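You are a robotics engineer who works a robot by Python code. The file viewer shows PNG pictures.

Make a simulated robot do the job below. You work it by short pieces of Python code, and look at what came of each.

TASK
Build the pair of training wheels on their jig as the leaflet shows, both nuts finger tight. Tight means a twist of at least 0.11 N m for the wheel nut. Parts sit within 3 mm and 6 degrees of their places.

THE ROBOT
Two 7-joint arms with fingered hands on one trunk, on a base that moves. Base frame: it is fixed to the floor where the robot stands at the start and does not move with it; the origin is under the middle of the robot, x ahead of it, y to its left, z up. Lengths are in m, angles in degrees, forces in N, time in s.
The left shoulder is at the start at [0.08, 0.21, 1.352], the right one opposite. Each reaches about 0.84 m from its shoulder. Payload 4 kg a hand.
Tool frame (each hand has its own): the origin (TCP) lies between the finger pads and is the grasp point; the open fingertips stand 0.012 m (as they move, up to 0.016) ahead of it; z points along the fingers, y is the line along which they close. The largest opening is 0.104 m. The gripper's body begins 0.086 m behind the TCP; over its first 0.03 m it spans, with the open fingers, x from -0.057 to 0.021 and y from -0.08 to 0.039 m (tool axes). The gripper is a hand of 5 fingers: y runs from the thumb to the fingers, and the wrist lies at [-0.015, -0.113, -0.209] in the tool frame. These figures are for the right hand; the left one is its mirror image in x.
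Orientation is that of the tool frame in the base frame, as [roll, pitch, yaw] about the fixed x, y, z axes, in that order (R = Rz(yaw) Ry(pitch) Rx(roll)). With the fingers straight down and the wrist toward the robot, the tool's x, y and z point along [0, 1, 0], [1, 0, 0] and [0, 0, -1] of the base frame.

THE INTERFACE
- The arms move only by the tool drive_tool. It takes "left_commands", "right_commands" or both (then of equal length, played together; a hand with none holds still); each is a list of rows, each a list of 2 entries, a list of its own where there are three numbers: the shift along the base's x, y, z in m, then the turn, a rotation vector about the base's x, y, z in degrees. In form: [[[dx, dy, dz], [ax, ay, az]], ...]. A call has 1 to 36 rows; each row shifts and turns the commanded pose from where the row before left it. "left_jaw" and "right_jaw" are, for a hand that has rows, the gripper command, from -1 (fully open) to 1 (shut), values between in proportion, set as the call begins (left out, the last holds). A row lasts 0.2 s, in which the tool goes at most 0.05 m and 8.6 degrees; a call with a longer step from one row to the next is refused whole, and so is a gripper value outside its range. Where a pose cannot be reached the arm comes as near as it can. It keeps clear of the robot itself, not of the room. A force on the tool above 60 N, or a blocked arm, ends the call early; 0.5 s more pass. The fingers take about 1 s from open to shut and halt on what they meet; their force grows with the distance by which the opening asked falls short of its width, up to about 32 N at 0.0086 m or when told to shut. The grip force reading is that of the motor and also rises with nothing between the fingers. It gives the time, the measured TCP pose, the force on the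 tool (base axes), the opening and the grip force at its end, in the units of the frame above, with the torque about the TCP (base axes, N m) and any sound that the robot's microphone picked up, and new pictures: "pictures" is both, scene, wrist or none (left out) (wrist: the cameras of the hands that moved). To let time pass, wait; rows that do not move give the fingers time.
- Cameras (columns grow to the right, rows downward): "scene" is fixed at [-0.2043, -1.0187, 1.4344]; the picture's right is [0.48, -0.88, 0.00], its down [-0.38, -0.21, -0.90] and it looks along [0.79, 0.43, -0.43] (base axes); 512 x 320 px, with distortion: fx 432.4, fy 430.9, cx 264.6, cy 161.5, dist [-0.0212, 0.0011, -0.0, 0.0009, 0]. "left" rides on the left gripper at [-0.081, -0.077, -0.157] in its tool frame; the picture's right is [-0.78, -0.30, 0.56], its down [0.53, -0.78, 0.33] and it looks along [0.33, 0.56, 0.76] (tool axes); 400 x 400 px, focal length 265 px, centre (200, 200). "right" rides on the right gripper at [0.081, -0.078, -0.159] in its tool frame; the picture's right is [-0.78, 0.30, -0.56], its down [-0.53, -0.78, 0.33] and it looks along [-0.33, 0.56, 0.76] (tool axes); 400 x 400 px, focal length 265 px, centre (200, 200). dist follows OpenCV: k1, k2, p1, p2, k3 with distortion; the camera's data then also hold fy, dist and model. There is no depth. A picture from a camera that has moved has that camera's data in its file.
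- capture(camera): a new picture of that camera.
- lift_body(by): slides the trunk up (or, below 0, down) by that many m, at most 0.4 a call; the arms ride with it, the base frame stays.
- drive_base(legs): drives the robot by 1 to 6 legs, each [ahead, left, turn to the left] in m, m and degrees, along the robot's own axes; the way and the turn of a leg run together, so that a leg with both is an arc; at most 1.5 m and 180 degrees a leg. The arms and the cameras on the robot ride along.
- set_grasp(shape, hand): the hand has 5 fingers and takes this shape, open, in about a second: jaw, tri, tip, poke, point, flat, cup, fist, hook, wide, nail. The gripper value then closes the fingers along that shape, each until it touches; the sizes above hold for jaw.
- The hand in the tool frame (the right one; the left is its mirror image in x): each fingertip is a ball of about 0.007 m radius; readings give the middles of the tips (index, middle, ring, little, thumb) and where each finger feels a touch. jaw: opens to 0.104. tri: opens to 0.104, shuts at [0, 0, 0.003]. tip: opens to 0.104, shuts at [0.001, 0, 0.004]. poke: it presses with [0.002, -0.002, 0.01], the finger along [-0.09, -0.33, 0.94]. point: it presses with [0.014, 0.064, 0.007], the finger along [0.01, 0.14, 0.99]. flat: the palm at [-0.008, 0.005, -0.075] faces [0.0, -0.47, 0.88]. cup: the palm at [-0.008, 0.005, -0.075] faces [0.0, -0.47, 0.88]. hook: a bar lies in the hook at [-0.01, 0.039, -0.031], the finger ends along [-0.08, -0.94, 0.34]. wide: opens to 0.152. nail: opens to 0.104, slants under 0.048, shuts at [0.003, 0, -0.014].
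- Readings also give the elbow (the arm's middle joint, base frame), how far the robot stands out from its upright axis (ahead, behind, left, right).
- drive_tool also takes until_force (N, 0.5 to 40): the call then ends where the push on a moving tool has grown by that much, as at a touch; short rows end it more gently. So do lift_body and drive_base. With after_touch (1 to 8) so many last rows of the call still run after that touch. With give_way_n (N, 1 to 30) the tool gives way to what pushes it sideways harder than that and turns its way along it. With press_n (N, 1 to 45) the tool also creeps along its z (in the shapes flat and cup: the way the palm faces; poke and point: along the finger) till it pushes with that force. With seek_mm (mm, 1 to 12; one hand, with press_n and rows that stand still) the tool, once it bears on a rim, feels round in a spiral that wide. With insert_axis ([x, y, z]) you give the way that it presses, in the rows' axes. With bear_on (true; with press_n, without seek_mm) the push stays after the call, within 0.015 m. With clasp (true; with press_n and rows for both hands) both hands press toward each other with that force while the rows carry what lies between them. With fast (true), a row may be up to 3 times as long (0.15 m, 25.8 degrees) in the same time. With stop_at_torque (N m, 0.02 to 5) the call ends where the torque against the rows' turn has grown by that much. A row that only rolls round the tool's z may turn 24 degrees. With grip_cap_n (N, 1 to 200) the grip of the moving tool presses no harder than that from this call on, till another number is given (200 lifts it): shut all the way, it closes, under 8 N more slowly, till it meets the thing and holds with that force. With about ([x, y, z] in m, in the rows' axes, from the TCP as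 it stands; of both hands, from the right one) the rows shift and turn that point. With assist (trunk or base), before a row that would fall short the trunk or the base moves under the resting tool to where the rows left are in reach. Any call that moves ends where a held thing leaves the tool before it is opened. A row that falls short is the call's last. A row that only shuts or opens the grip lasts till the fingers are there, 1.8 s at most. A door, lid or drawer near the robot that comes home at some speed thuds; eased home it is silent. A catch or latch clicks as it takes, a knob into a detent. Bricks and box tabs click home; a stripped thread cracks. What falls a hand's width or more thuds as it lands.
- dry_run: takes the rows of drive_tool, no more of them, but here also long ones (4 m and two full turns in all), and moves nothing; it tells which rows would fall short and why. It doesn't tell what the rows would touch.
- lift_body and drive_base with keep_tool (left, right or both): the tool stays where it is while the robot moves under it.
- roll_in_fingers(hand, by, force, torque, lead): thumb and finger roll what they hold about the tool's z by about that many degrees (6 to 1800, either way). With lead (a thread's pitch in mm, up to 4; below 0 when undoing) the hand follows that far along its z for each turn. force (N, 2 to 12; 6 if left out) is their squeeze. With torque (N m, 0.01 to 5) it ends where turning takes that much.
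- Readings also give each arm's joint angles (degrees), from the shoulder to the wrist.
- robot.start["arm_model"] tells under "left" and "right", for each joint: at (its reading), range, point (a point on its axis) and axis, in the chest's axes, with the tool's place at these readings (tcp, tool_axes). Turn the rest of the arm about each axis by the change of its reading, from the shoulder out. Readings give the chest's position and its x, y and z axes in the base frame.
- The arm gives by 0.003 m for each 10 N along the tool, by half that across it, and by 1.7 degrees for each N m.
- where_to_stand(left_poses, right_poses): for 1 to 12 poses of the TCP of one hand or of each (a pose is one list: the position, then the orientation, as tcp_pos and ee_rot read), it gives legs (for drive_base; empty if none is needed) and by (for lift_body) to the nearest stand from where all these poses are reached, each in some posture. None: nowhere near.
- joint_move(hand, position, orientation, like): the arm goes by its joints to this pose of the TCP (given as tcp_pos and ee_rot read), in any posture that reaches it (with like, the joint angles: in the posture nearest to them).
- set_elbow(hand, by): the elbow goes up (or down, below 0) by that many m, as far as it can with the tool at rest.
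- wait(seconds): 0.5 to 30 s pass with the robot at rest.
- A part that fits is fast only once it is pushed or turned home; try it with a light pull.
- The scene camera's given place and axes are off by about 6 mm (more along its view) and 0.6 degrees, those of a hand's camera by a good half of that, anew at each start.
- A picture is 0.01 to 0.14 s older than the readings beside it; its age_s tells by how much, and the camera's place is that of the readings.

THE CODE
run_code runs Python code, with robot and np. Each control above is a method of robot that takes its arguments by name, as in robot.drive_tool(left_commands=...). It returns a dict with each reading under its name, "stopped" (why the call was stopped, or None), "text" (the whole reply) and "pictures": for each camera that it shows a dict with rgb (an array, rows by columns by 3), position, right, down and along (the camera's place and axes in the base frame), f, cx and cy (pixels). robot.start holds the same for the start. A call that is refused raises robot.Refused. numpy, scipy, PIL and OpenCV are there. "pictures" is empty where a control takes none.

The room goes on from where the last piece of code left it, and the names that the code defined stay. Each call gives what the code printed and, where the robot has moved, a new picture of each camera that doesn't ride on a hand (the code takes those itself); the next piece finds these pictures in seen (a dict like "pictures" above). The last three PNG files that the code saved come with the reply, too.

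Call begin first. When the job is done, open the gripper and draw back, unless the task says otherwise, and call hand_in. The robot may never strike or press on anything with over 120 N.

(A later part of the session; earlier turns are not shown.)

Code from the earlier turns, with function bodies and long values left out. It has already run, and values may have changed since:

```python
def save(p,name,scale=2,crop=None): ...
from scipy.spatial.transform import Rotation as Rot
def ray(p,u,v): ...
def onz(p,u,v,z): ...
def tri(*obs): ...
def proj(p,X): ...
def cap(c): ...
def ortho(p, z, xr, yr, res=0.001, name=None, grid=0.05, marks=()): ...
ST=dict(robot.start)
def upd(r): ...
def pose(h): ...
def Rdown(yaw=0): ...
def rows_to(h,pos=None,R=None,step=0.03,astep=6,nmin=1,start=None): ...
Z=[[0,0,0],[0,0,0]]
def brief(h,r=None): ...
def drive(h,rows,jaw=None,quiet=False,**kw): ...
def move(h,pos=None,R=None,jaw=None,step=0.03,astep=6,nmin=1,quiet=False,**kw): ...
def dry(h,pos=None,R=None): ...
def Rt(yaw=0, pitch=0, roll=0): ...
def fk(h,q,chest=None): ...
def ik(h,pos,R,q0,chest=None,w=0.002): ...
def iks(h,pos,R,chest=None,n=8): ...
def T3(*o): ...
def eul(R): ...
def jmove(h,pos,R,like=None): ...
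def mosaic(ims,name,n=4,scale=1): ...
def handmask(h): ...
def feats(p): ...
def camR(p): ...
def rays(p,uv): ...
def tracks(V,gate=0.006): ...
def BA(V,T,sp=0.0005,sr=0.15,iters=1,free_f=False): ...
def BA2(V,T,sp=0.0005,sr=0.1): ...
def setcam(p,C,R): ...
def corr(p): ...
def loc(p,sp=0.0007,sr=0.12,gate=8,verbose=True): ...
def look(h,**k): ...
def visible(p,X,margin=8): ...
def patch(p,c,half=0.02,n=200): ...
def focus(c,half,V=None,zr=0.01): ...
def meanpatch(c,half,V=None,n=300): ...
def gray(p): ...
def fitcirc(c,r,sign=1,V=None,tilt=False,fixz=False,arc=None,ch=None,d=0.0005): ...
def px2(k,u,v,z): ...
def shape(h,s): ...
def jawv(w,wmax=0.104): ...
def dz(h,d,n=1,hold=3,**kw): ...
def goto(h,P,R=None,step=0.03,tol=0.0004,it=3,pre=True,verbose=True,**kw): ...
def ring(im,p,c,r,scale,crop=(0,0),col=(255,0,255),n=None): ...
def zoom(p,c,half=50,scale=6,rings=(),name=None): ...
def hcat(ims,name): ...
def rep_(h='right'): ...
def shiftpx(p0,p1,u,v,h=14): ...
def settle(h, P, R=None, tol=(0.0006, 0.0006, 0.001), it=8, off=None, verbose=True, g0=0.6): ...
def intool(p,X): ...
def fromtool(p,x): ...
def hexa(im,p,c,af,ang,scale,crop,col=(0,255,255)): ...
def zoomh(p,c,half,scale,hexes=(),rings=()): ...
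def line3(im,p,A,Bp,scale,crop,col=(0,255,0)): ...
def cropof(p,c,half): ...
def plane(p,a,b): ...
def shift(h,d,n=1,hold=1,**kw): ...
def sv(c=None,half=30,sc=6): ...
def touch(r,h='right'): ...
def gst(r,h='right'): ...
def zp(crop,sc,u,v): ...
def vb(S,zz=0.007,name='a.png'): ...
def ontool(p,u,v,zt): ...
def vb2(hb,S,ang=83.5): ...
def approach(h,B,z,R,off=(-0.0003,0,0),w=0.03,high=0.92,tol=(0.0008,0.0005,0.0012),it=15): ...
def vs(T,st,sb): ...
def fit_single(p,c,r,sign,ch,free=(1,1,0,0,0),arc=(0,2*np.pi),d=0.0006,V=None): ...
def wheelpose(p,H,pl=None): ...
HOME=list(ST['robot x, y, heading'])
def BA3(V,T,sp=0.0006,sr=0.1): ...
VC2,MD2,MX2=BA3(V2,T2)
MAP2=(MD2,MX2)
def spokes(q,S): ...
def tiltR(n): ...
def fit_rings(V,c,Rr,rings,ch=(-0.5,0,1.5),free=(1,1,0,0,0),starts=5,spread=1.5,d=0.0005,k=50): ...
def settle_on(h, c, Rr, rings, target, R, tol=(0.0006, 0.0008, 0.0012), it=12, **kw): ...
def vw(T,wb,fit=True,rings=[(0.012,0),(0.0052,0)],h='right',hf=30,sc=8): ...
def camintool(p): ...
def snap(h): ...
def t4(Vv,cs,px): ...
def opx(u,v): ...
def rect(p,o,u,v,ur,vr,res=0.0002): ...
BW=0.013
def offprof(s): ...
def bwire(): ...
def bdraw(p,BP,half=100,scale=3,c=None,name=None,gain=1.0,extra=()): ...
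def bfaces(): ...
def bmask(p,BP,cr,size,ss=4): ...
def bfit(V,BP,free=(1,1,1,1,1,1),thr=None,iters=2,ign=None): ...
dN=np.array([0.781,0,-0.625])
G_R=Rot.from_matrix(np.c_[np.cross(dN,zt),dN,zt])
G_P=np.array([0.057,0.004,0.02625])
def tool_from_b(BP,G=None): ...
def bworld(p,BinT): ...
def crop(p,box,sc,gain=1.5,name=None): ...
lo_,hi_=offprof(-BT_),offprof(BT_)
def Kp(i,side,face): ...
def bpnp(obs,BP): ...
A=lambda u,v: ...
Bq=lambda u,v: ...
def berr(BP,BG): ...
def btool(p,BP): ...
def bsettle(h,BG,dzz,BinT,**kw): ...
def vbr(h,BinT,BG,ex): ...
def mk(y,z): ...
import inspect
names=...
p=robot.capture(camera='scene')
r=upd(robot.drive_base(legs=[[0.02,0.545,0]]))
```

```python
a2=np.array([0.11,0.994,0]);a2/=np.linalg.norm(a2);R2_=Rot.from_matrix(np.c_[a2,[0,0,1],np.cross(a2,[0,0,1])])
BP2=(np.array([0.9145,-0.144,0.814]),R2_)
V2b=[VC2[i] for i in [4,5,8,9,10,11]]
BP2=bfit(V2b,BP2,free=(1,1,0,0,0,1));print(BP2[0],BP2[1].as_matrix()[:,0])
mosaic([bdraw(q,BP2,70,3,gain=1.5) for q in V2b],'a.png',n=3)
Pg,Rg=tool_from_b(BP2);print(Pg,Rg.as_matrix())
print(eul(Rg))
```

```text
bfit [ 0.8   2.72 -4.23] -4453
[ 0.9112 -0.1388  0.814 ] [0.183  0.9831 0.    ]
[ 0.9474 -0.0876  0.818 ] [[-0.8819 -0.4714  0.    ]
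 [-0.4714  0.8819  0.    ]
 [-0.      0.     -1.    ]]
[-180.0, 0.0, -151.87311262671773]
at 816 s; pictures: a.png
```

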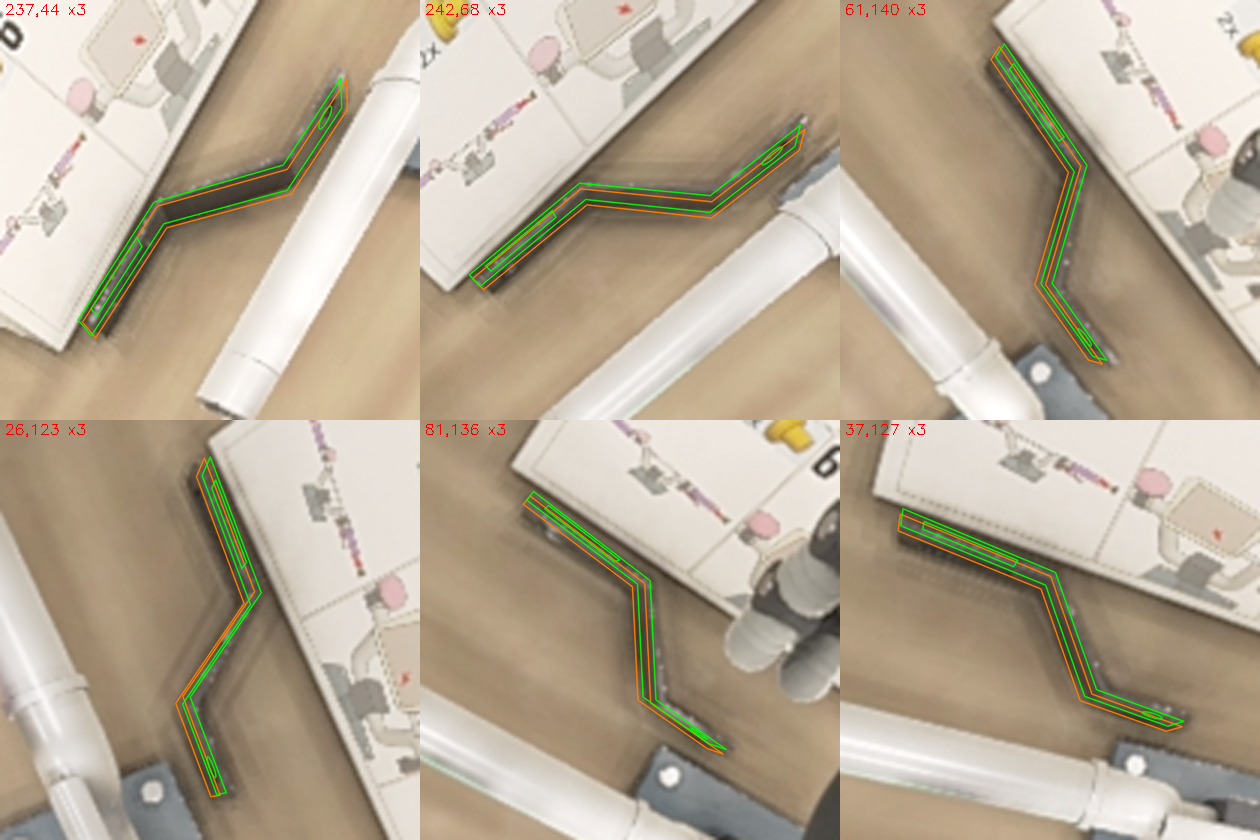

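```python
BP2=(np.array([0.9145,-0.144,0.814]),R2_)
def g2(BP,s=-0.002,lean=5,zt=0.817):
    o,R=BP;a=R.apply([1,0,0]);n=R.apply([0,0,1]);up=0.625*a+0.781*n;yn=-0.781*a+0.625*n
    c=o+R.apply([0.056,0,0.025])+s*up;c[2]=zt
    z=-np.array([0,0,1.])*np.cos(np.radians(lean))-up*np.sin(np.radians(lean))
    return c,mk(yn,z)
Pg,Rg=g2(BP2);print(Pg,eul(Rg))
iks('left',Pg,Rg);print();iks('left',Pg+[0,0,0.2],Rg)
dry('left',Pg+[0,0,0.22],Rg)
print(robot.dry_run(left_commands=rows_to('left',Pg+[0,0,0.22],Rg,0.05,8)+[[[0,0,-0.044],[0,0,0]]]*5)['text'])
```

```text
[ 0.9438 -0.0922  0.817 ] [180.0, 5.0014573568626925, 32.35386930646329]
[  8.  52. -29.  22.  62. -56. -65.] elbow [0.6237 0.0702 1.0979]
[ 14.  58. -74.  23. -79.  48. 116.] elbow [0.6443 0.1072 1.1334]
[  5.  51. -14.  22.  49. -58. -67.] elbow [0.6201 0.0532 1.0926]
[-10.  65. 110.  23. 126.  57.  90.] elbow [ 0.6602 -0.0419  1.1774]

[ 26.  68. -62.  53.  80. -69. -34.] elbow [0.6494 0.1612 1.1756]
[ 23.  65. -53.  53.  72. -73. -35.] elbow [0.6459 0.1459 1.1564]
[ 29.  78. -83.  53. -80.  59. 146.] elbow [0.658  0.1838 1.2299]
[  5.  56.  -7.  53.  37. -87. -46.] elbow [0.6347 0.0508 1.1097]
[-24.  89. 106.  53. 120.  78.  92.] elbow [ 0.6524 -0.1141  1.2956]
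every row is in reach
left fingertips at the last pose, as now bent (base frame): [[0.953, -0.121, 1.033], [0.968, -0.112, 1.031], [0.967, -0.069, 1.089], [0.977, -0.061, 1.095], [0.928, -0.064, 1.033]]
every row is in reach
left fingertips at the last pose, as now bent (base frame): [[0.953, -0.121, 0.813], [0.968, -0.112, 0.811], [0.967, -0.069, 0.869], [0.977, -0.061, 0.875], [0.928, -0.064, 0.813]]
at 816 s; pictures: scene
```

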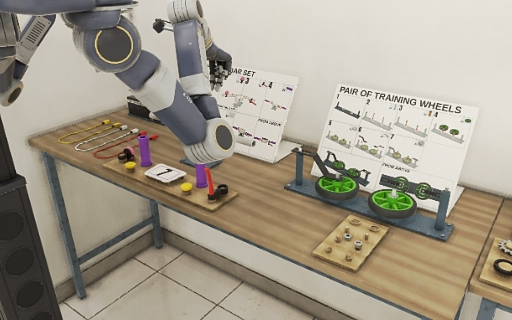

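```python
r=upd(robot.lift_body(by=-0.05));print(ST['chest position'])
move('left',Pg+[-0.01,0,0.22],Rg,jaw=jawv(0.02))
Va=[look('left')]
move('left',Pg+[-0.0,0,0.15],Rg)
Va.append(look('left'));print(ST['left_joint angles'],ST['left_elbow'],ST['chest position'])
hcat([crop(q,(0,0,400,400),1.5) for q in Va]+[crop(look('right'),(0,0,400,400),1.5)],'a.png')
hcat([bdraw(q,BP2,90,4,gain=1.5) for q in Va],'b.png')
```

```text
[0.3025, -0.155, 1.2465]
left t=820.2 pos [ 0.935  -0.0925  1.039 ] rot [179.9, 4.9, 32.3] F [-0.1, 0.2, -0.3] M [-0.03, 0.02, -0.02] open 0.0185 grip 0.1
   > left joints allow a turn about the tool's z of: [50.0, -150.0]
loc left: 64/76 inl, shift mm [ 1.09 -0.16 -1.73] rot [-0.04  0.02  0.01]
left t=821.4 pos [ 0.9433 -0.0906  0.9653] rot [-179.9, 5.1, 32.4] F [1.1, 0.3, -0.3] M [0.0, 0.01, 0.01] open 0.0185 grip 0.0
   > left joints allow a turn about the tool's z of: [40.0, -140.0]
loc left: 74/89 inl, shift mm [ 0.28 -0.01 -0.38] rot [-0.    0.07  0.01]
[22.9, 63.2, -50.4, 54.4, 69.8, -73.8, -35.4] [0.6424, 0.1417, 1.096] [0.3035, -0.155, 1.2468]
loc right: 101/118 inl, shift mm [ 0.82  0.12 -0.54] rot [-0.04 -0.05 -0.04]
at 821 s; pictures: scene, a.png, b.png
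```

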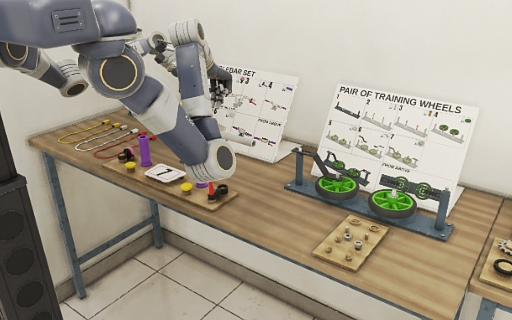

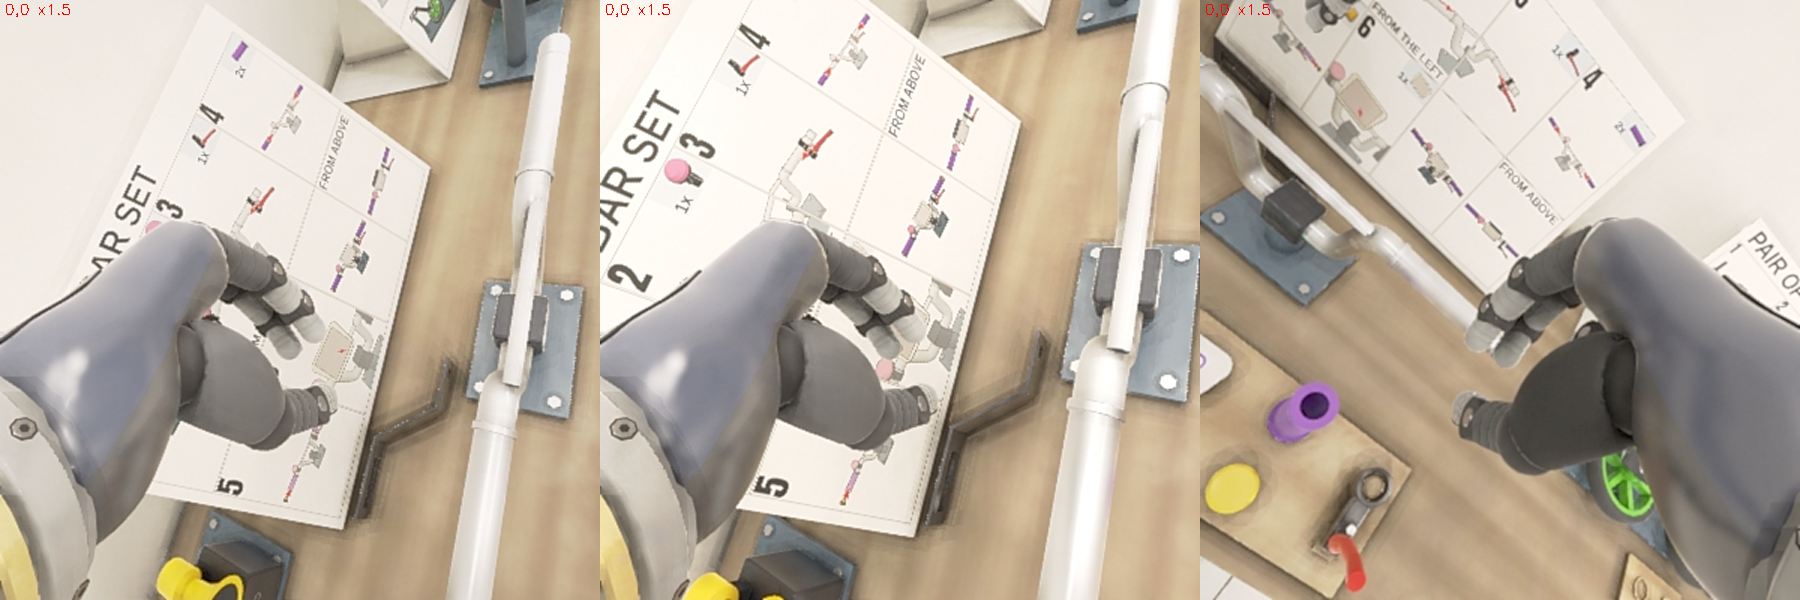

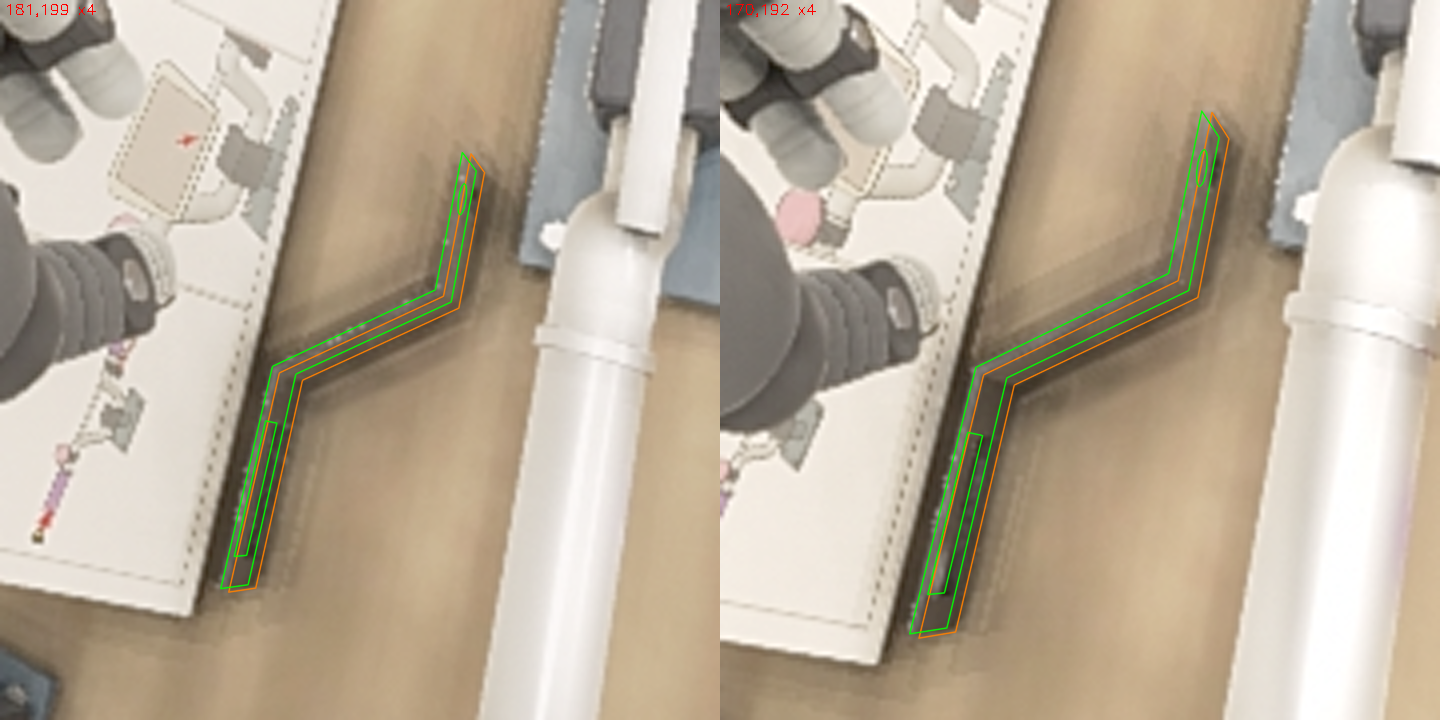

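```python
print(tri((Va[0],*zp((181,199),4,641,230)),(Va[1],*zp((170,192),4,1418-720,162))))
print('leaflet corner',tri((Va[0],*zp((181,199),4,193,615)),(Va[1],*zp((170,192),4,882-720,663))))
print('leaflet corner2',tri((Va[0],431/1.5,168/1.5),(Va[1],(1021-600)/1.5,120/1.5)))
print('leaflet top',tri((Va[0],206/1.5,4/1.5),(look('right',verbose=False),(1685-1200)/1.5,120/1.5)))
for nm,x in dict(cam=[-0.081,-0.077,-0.157],wrist=[0.015,-0.113,-0.209],c1=[-0.021,-0.08,-0.086],c2=[0.057,0.039,-0.086],c3=[0.057,-0.08,-0.086],kn=[0.04,0.035,-0.045]).items(): print(nm,Pg+Rg.apply(x))
```

```text
(array([ 0.8517, -0.1136,  0.9362]), [0.0007238588280640322, 0.0007238588280637018])
leaflet corner (array([1.0013, 0.0142, 0.801 ]), [0.00013531568818510705, 0.00013531568818507894])
leaflet corner2 (array([ 0.9461, -0.3847,  0.8237]), [0.00016073469258701703, 0.0001607346925871279])
leaflet top (array([ 1.1027, -0.4198,  1.0653]), [0.0008235190435385827, 0.0008235190435387893])
cam [ 0.846  -0.063   0.9805]
wrist [0.9114 0.021  1.0239]
c1 [ 0.8897 -0.0318  0.9045]
c2 [ 1.019  -0.0907  0.8977]
c3 [0.9553 0.0098 0.8977]
kn [ 0.9995 -0.0983  0.8583]
at 821 s; pictures: none, as the robot has not moved
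```

```python
r=move('left',Pg+[0,0,0.07],Rg,step=0.01,until_force=4)
if not r['stopped']:
    r=move('left',Pg+[0,0,0.032],Rg,step=0.006,until_force=4)
p=look('left');print(p['tcpc'][0]-Pg)
pr=look('right')
hcat([crop(p,(0,0,400,400),2),crop(pr,(0,0,200,200),4)],'a.png')
hcat([bdraw(p,BP2,100,4,gain=1.5)],'b.png')
```

```text
left t=825.2 pos [ 0.9458 -0.0922  0.886 ] rot [-179.9, 5.1, 32.4] F [0.0, -1.0, -0.9] M [-0.02, 0.02, -0.01] open 0.0185 grip 0.0
   > left joints allow a turn about the tool's z of: [30.0, -140.0]
left t=827.1 pos [ 0.941  -0.0914  0.8484] rot [-179.9, 5.1, 32.4] F [-0.9, -0.2, 0.4] M [-0.01, -0.01, 0.02] open 0.0185 grip 0.1
   > left joints allow a turn about the tool's z of: [30.0, -130.0]
loc left: 7/13 inl, shift mm [ 0.53 -0.48  0.07] rot [-0.06 -0.03  0.  ]
[-0.0021  0.0002  0.0318]
loc right: 63/79 inl, shift mm [ 0.74  0.12 -0.37] rot [-0.03 -0.04 -0.03]
at 827 s; pictures: scene, a.png, b.png
```

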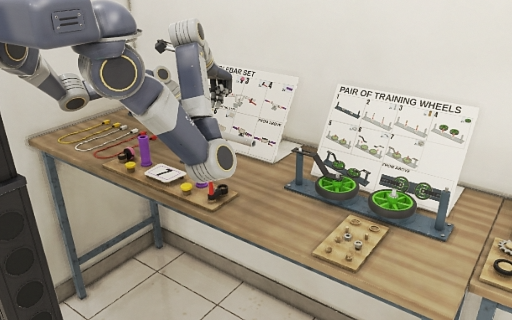

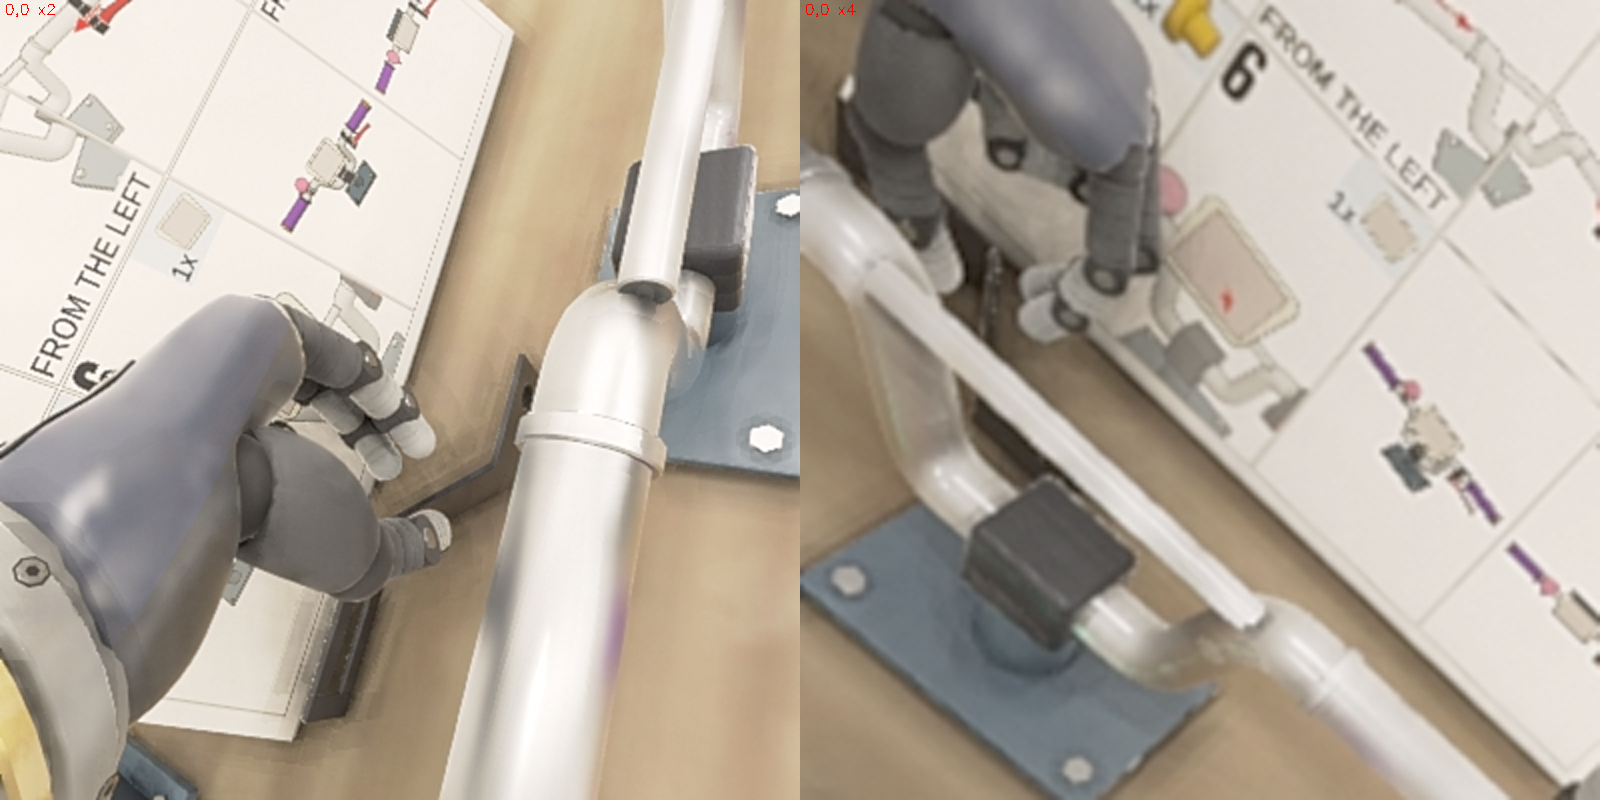

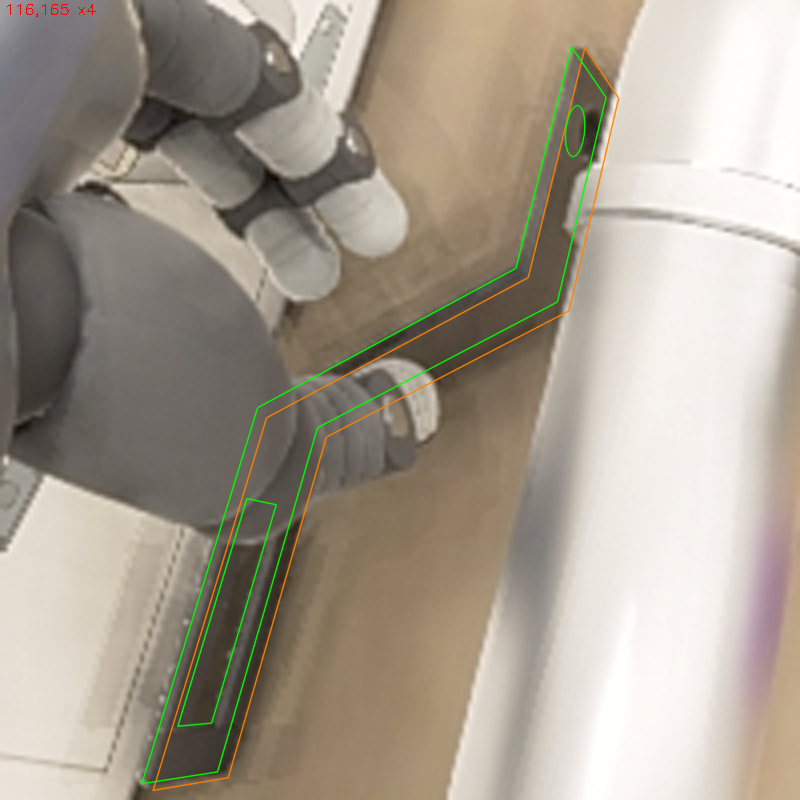

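```python
r=drive('left',[[[0.0003,0,-0.005],[0,0,0]]]*4+[[[0.0001,0,-0.0027],[0,0,0]]]*4+[Z],until_force=3)
p=look('left');print(p.get('tcpc',p['tcp'])[0]-Pg);gst(r,'left')
pr=look('right')
hcat([crop(p,(100,120,350,370),3.2),crop(pr,(0,0,160,160),5)],'a.png')
```

```text
left t=829.1 pos [ 0.9429 -0.0925  0.8191] rot [-180.0, 5.1, 32.4] F [0.0, 0.8, 0.5] M [0.05, -0.03, -0.02] open 0.0185 grip 0.1
   > left joints allow a turn about the tool's z of: [20.0, -130.0]
loc left: 3/12 inl, shift mm [ 0.48 -0.77  0.01] rot [-0.16 -0.04 -0.02]
[ 0.0012 -0.0011  0.0011]
  t 829.1 open 0.0185 grip 0.1 tips [-0.0086, 0.0176, 0.0037] [-0.0005, -0.018, 0.0033] [] []
loc right: 70/81 inl, shift mm [ 0.63  0.02 -0.29] rot [-0.04 -0.04 -0.03]
at 829 s; pictures: scene, a.png
```

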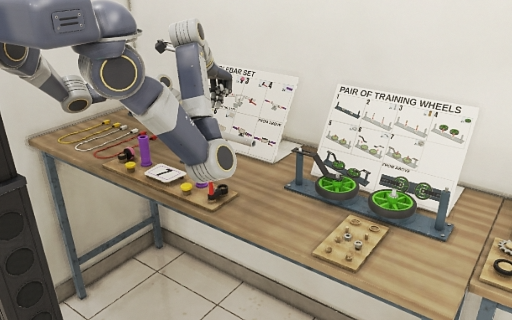

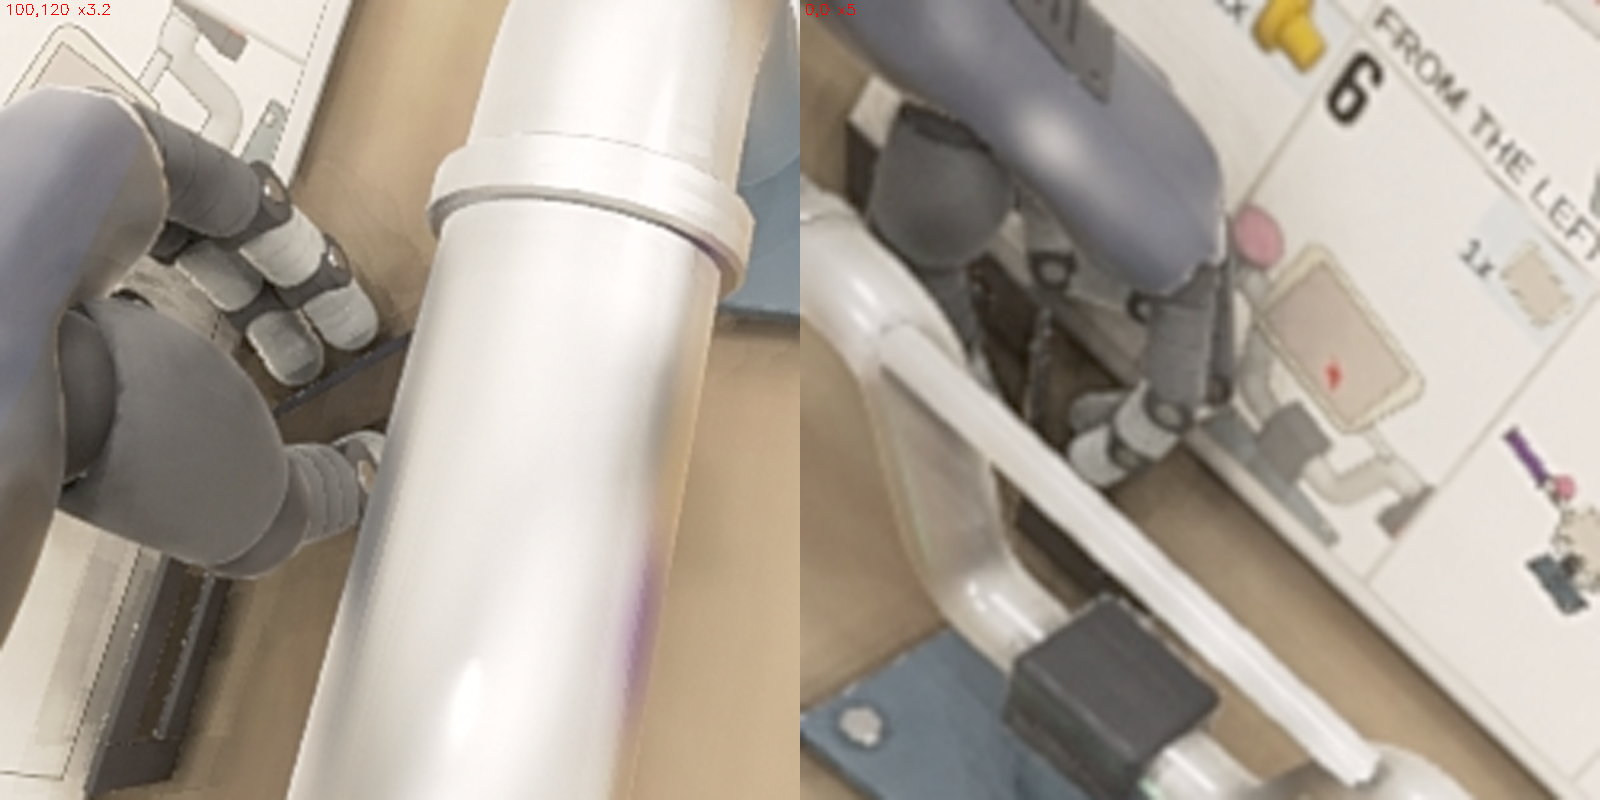

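```python
r=drive('left',[Z]*3,jaw=1,grip_cap_n=7);gst(r,'left')
r=drive('left',[Z]*3,jaw=1,grip_cap_n=14);gst(r,'left');print(ST['left_fingertips'])
p=look('left');pr=look('right')
hcat([crop(p,(100,120,350,370),3.2),crop(pr,(0,0,160,160),5)],'a.png')
```

```text
left t=831.0 pos [ 0.9429 -0.0923  0.8191] rot [-180.0, 5.1, 32.4] F [-1.0, -0.6, 0.3] M [-0.02, -0.04, 0.02] open 0.0000 grip 7.3
   > left_mean force: [-0.02, 0.05, 0.03]
   > left_touch: [[-0.0096, 0.0009, 0.0039], [0.009, 0.0007, 0.0028], -, -, [-0.0005, -0.0016, 0.0029]]
   > right_mean force: [0.08, 0.07, -0.03]
   > left joints allow a turn about the tool's z of: [20.0, -130.0]
  t 831.0 open 0.0 grip 7.3 tips [-0.0085, 0.0061, 0.0037] [0.0001, -0.0073, 0.0029] ['left_touch: [[-0.0096, 0.0009, 0.0039], [0.009, 0.0007, 0.0028], -, -, [-0.0005, -0.0016, 0.0029]]'] ['left_mean force: [-0.02, 0.05, 0.03]']
left t=831.8 pos [ 0.9429 -0.0922  0.8191] rot [-179.9, 4.9, 32.3] F [0.2, 0.1, 0.8] M [-0.01, 0.0, 0.01] open 0.0000 grip 13.5
   > left_mean force: [0.38, -0.35, 0.1]
   > left_touch: [[-0.0098, 0.0005, 0.0034], [0.0086, 0.0012, 0.0046], -, -, [0.0001, -0.002, 0.0033]]
   > right_mean force: [-0.14, -0.06, 0.24]
   > left joints allow a turn about the tool's z of: [20.0, -130.0]
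  t 831.8 open 0.0 grip 13.5 tips [-0.0085, 0.0061, 0.0037] [0.0001, -0.0073, 0.0029] ['left_touch: [[-0.0098, 0.0005, 0.0034], [0.0086, 0.0012, 0.0046], -, -, [0.0001, -0.002, 0.0033]]'] ['left_mean force: [0.38, -0.35, 0.1]']
[[-0.0085, 0.0061, 0.0037], [0.0091, 0.0058, 0.0036], [0.0246, -0.0048, -0.0646], [0.037, -0.0065, -0.0696], [0.0001, -0.0073, 0.0029]]
loc left: 4/8 inl, shift mm [-0.24 -0.28  0.56] rot [-0.05 -0.04 -0.03]
loc right: 66/77 inl, shift mm [ 0.8   0.08 -0.47] rot [-0.03 -0.05 -0.04]
at 832 s; pictures: scene, a.png
```

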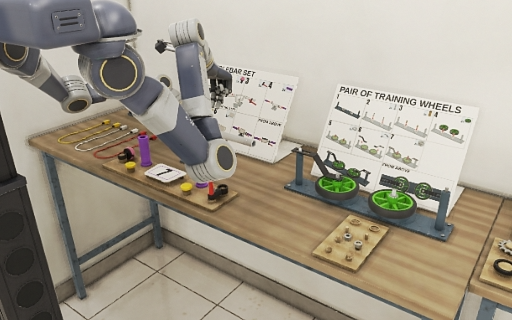

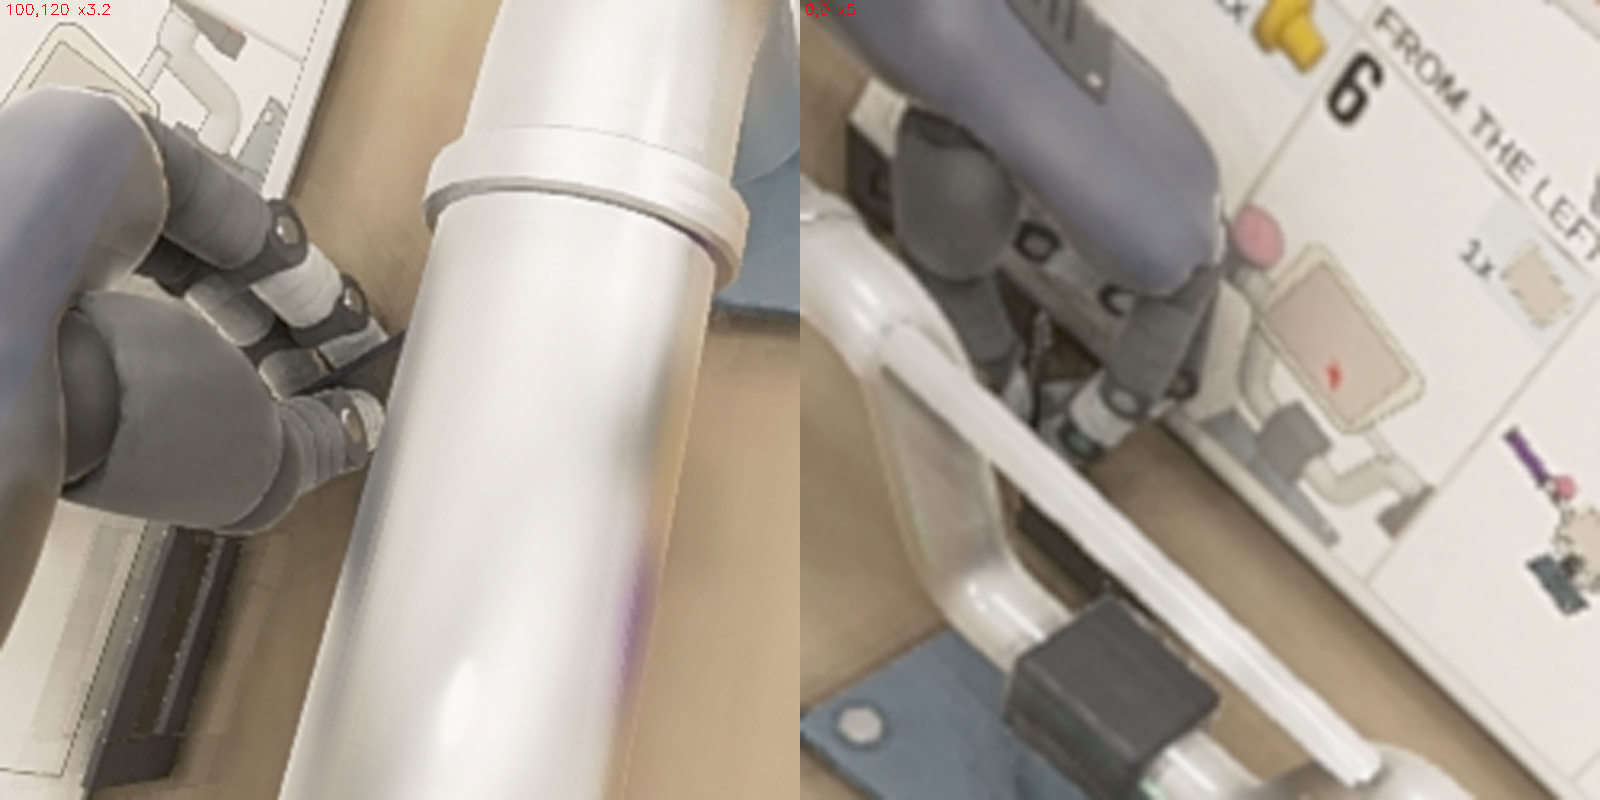

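```python
r=dz('left',0.03,6,hold=3);gst(r,'left')
p=look('left');pr=look('right')
hcat([crop(p,(100,120,400,400),2.857)[:800],crop(pr,(0,0,160,160),5)[:800]],'a.png')
```

```text
left t=833.6 pos [ 0.9433 -0.0917  0.8477] rot [-179.9, 5.0, 32.3] F [-0.1, 0.3, -1.2] M [-0.02, 0.01, 0.01] open 0.0000 grip 13.8
   > left_mean force: [-0.17, -0.03, -1.23]
   > left_touch: [[-0.0089, 0.0009, 0.0034], [0.0088, 0.0002, 0.0039], -, -, [-0.0005, -0.002, 0.004]]
   > right_mean force: [-0.1, 0.07, 0.25]
   > left joints allow a turn about the tool's z of: [20.0, -130.0]
  t 833.6 open 0.0 grip 13.8 tips [-0.0085, 0.0061, 0.0037] [0.0001, -0.0073, 0.0029] ['left_touch: [[-0.0089, 0.0009, 0.0034], [0.0088, 0.0002, 0.0039], -, -, [-0.0005, -0.002, 0.004]]'] ['left_mean force: [-0.17, -0.03, -1.23]']
loc left: 7/10 inl, shift mm [ 0.16 -0.2  -0.99] rot [0.04 0.09 0.01]
loc right: 74/86 inl, shift mm [ 0.68  0.05 -0.34] rot [-0.03 -0.05 -0.03]
at 834 s; pictures: scene, a.png
```

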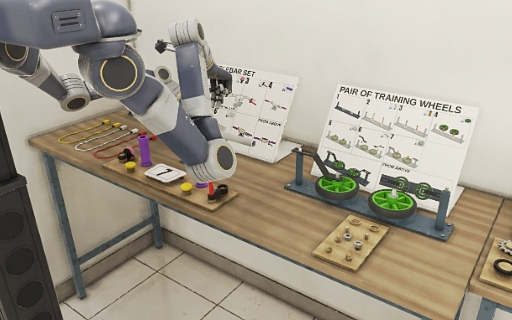

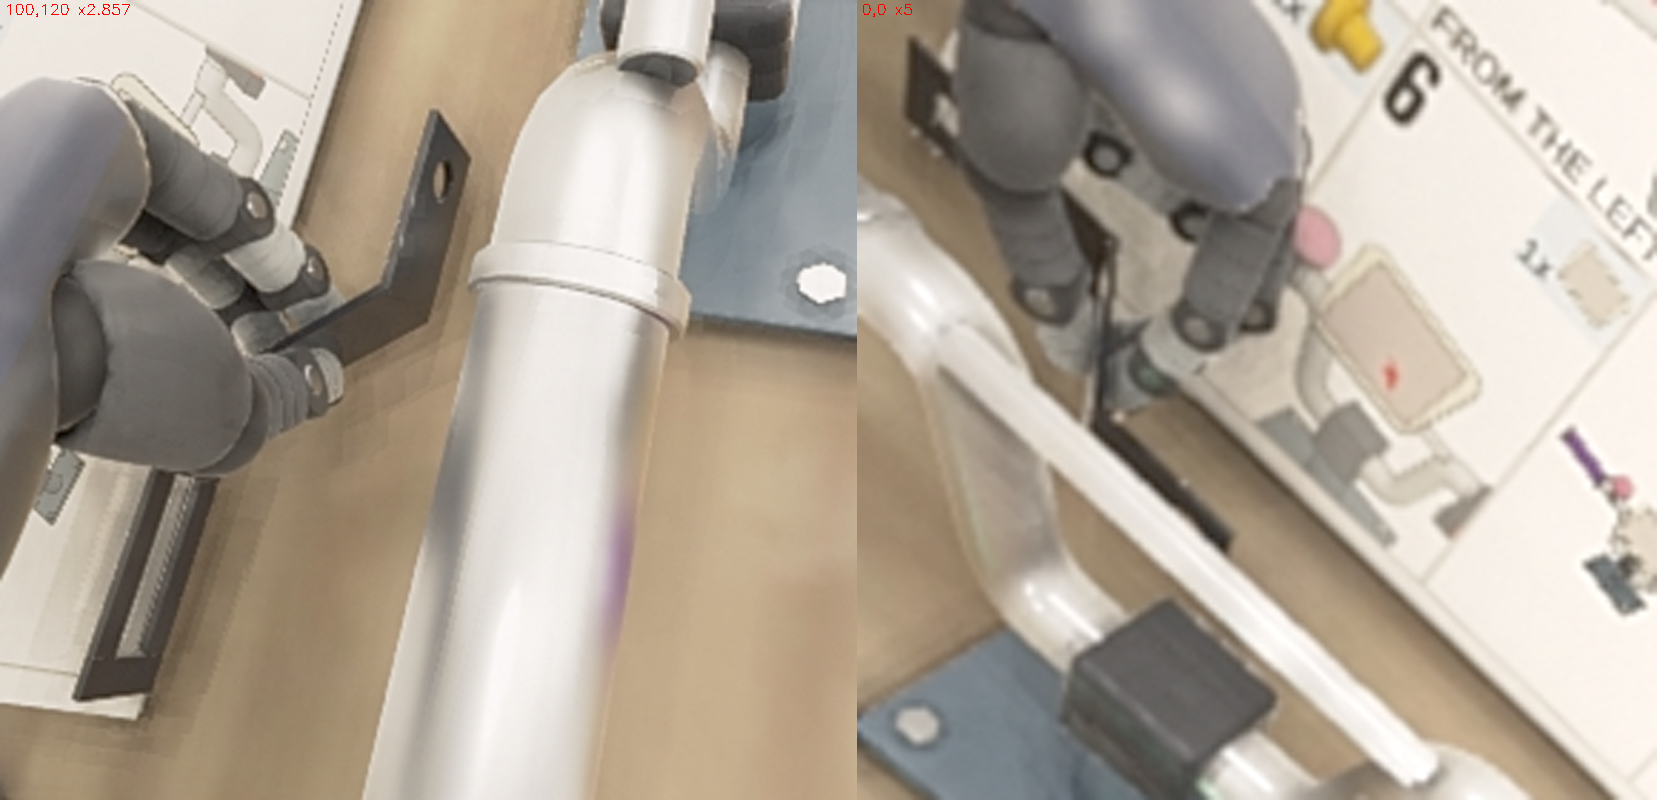

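```python
r=dz('left',0.17,17,hold=1);gst(r,'left')
if not r['stopped']:
    r=move('left',[0.78,-0.02,1.05],Rg,step=0.015);gst(r,'left')
    r=upd(robot.lift_body(by=0.05));print(ST['chest position'])
p=look('left');pr=look('right')
hcat([crop(p,(0,0,400,400),2),crop(pr,(0,0,400,400),2)],'a.png')
print(ST['left_joint angles'],ST['left_elbow'])
```

```text
left t=837.6 pos [ 0.9443 -0.0932  1.0167] rot [-179.9, 5.0, 32.3] F [-0.3, 0.0, -2.2] M [0.01, 0.0, 0.01] open 0.0000 grip 14.0
   > left_touch: [[-0.0078, 0.0012, 0.004], [0.0094, 0.0008, 0.0044], -, -, [-0.0002, -0.0015, 0.003]]
   > left joints allow a turn about the tool's z of: [40.0, -150.0]
  t 837.6 open 0.0 grip 14.0 tips [-0.0091, 0.0059, 0.0039] [0.0001, -0.0073, 0.0029] ['left_touch: [[-0.0078, 0.0012, 0.004], [0.0094, 0.0008, 0.0044], -, -, [-0.0002, -0.0015, 0.003]]'] []
left t=840.8 pos [ 0.7809 -0.0181  1.0521] rot [-180.0, 5.1, 32.4] F [0.0, 0.3, -1.1] M [-0.01, 0.0, 0.02] open 0.0000 grip 14.1
   > left_touch: [[-0.008, 0.0018, 0.004], [0.0085, 0.0012, 0.0026], -, -, [0.0002, -0.0024, 0.0034]]
   > left joints allow a turn about the tool's z of: [150.0, -180.0]
  t 840.8 open 0.0 grip 14.1 tips [-0.0091, 0.0059, 0.0039] [0.0008, -0.0073, 0.0022] ['left_touch: [[-0.008, 0.0018, 0.004], [0.0085, 0.0012, 0.0026], -, -, [0.0002, -0.0024, 0.0034]]'] []
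[0.3032, -0.1553, 1.2948]
loc left: 52/52 inl, shift mm [ 0.21 -0.17 -0.54] rot [-0.    0.02  0.01]
loc right: 153/177 inl, shift mm [-0.19 -0.16  0.19] rot [ 0.07 -0.01 -0.07]
[48.9, 55.1, -50.1, 101.2, 73.3, -95.9, -17.2] [0.5607, 0.2216, 1.114]
at 842 s; pictures: scene, a.png
```

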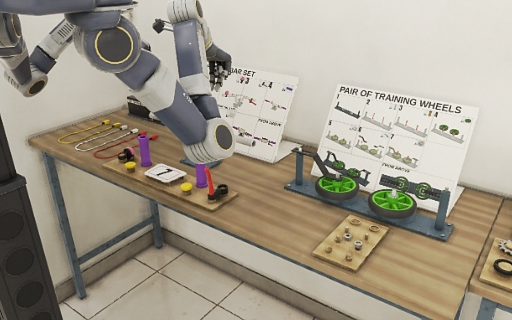

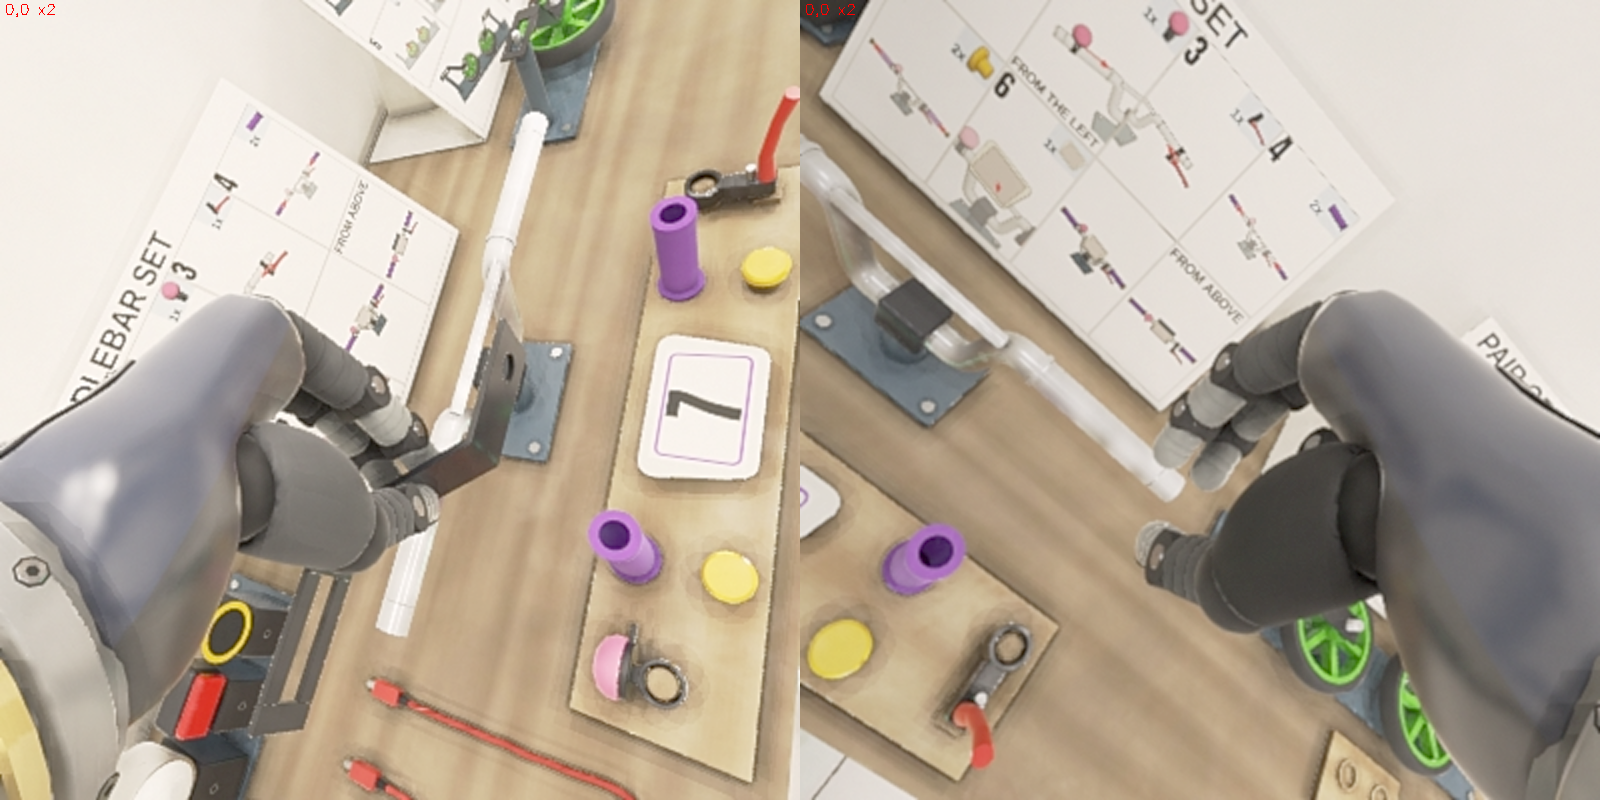

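```python
BinT2=(Rg.inv().apply(BP2[0]-Pg-[0,0,0.0015]),Rg.inv()*BP2[1])
BP=bworld(p,BinT2)
print(lo_,hi_,BW)
hcat([crop(p,(200,140,300,260),8),crop(p,(100,270,200,390),8)],'a.png')
bdraw(p,BP,120,3,name='b.png',gain=1.4)
```

```text
[[-0.014  -0.0015]
 [ 0.0367 -0.0015]
 [ 0.0767  0.0485]
 [ 0.15    0.0485]] [[-0.014   0.0015]
 [ 0.0353  0.0015]
 [ 0.0753  0.0515]
 [ 0.15    0.0515]] 0.013
at 842 s; pictures: a.png, b.png
```

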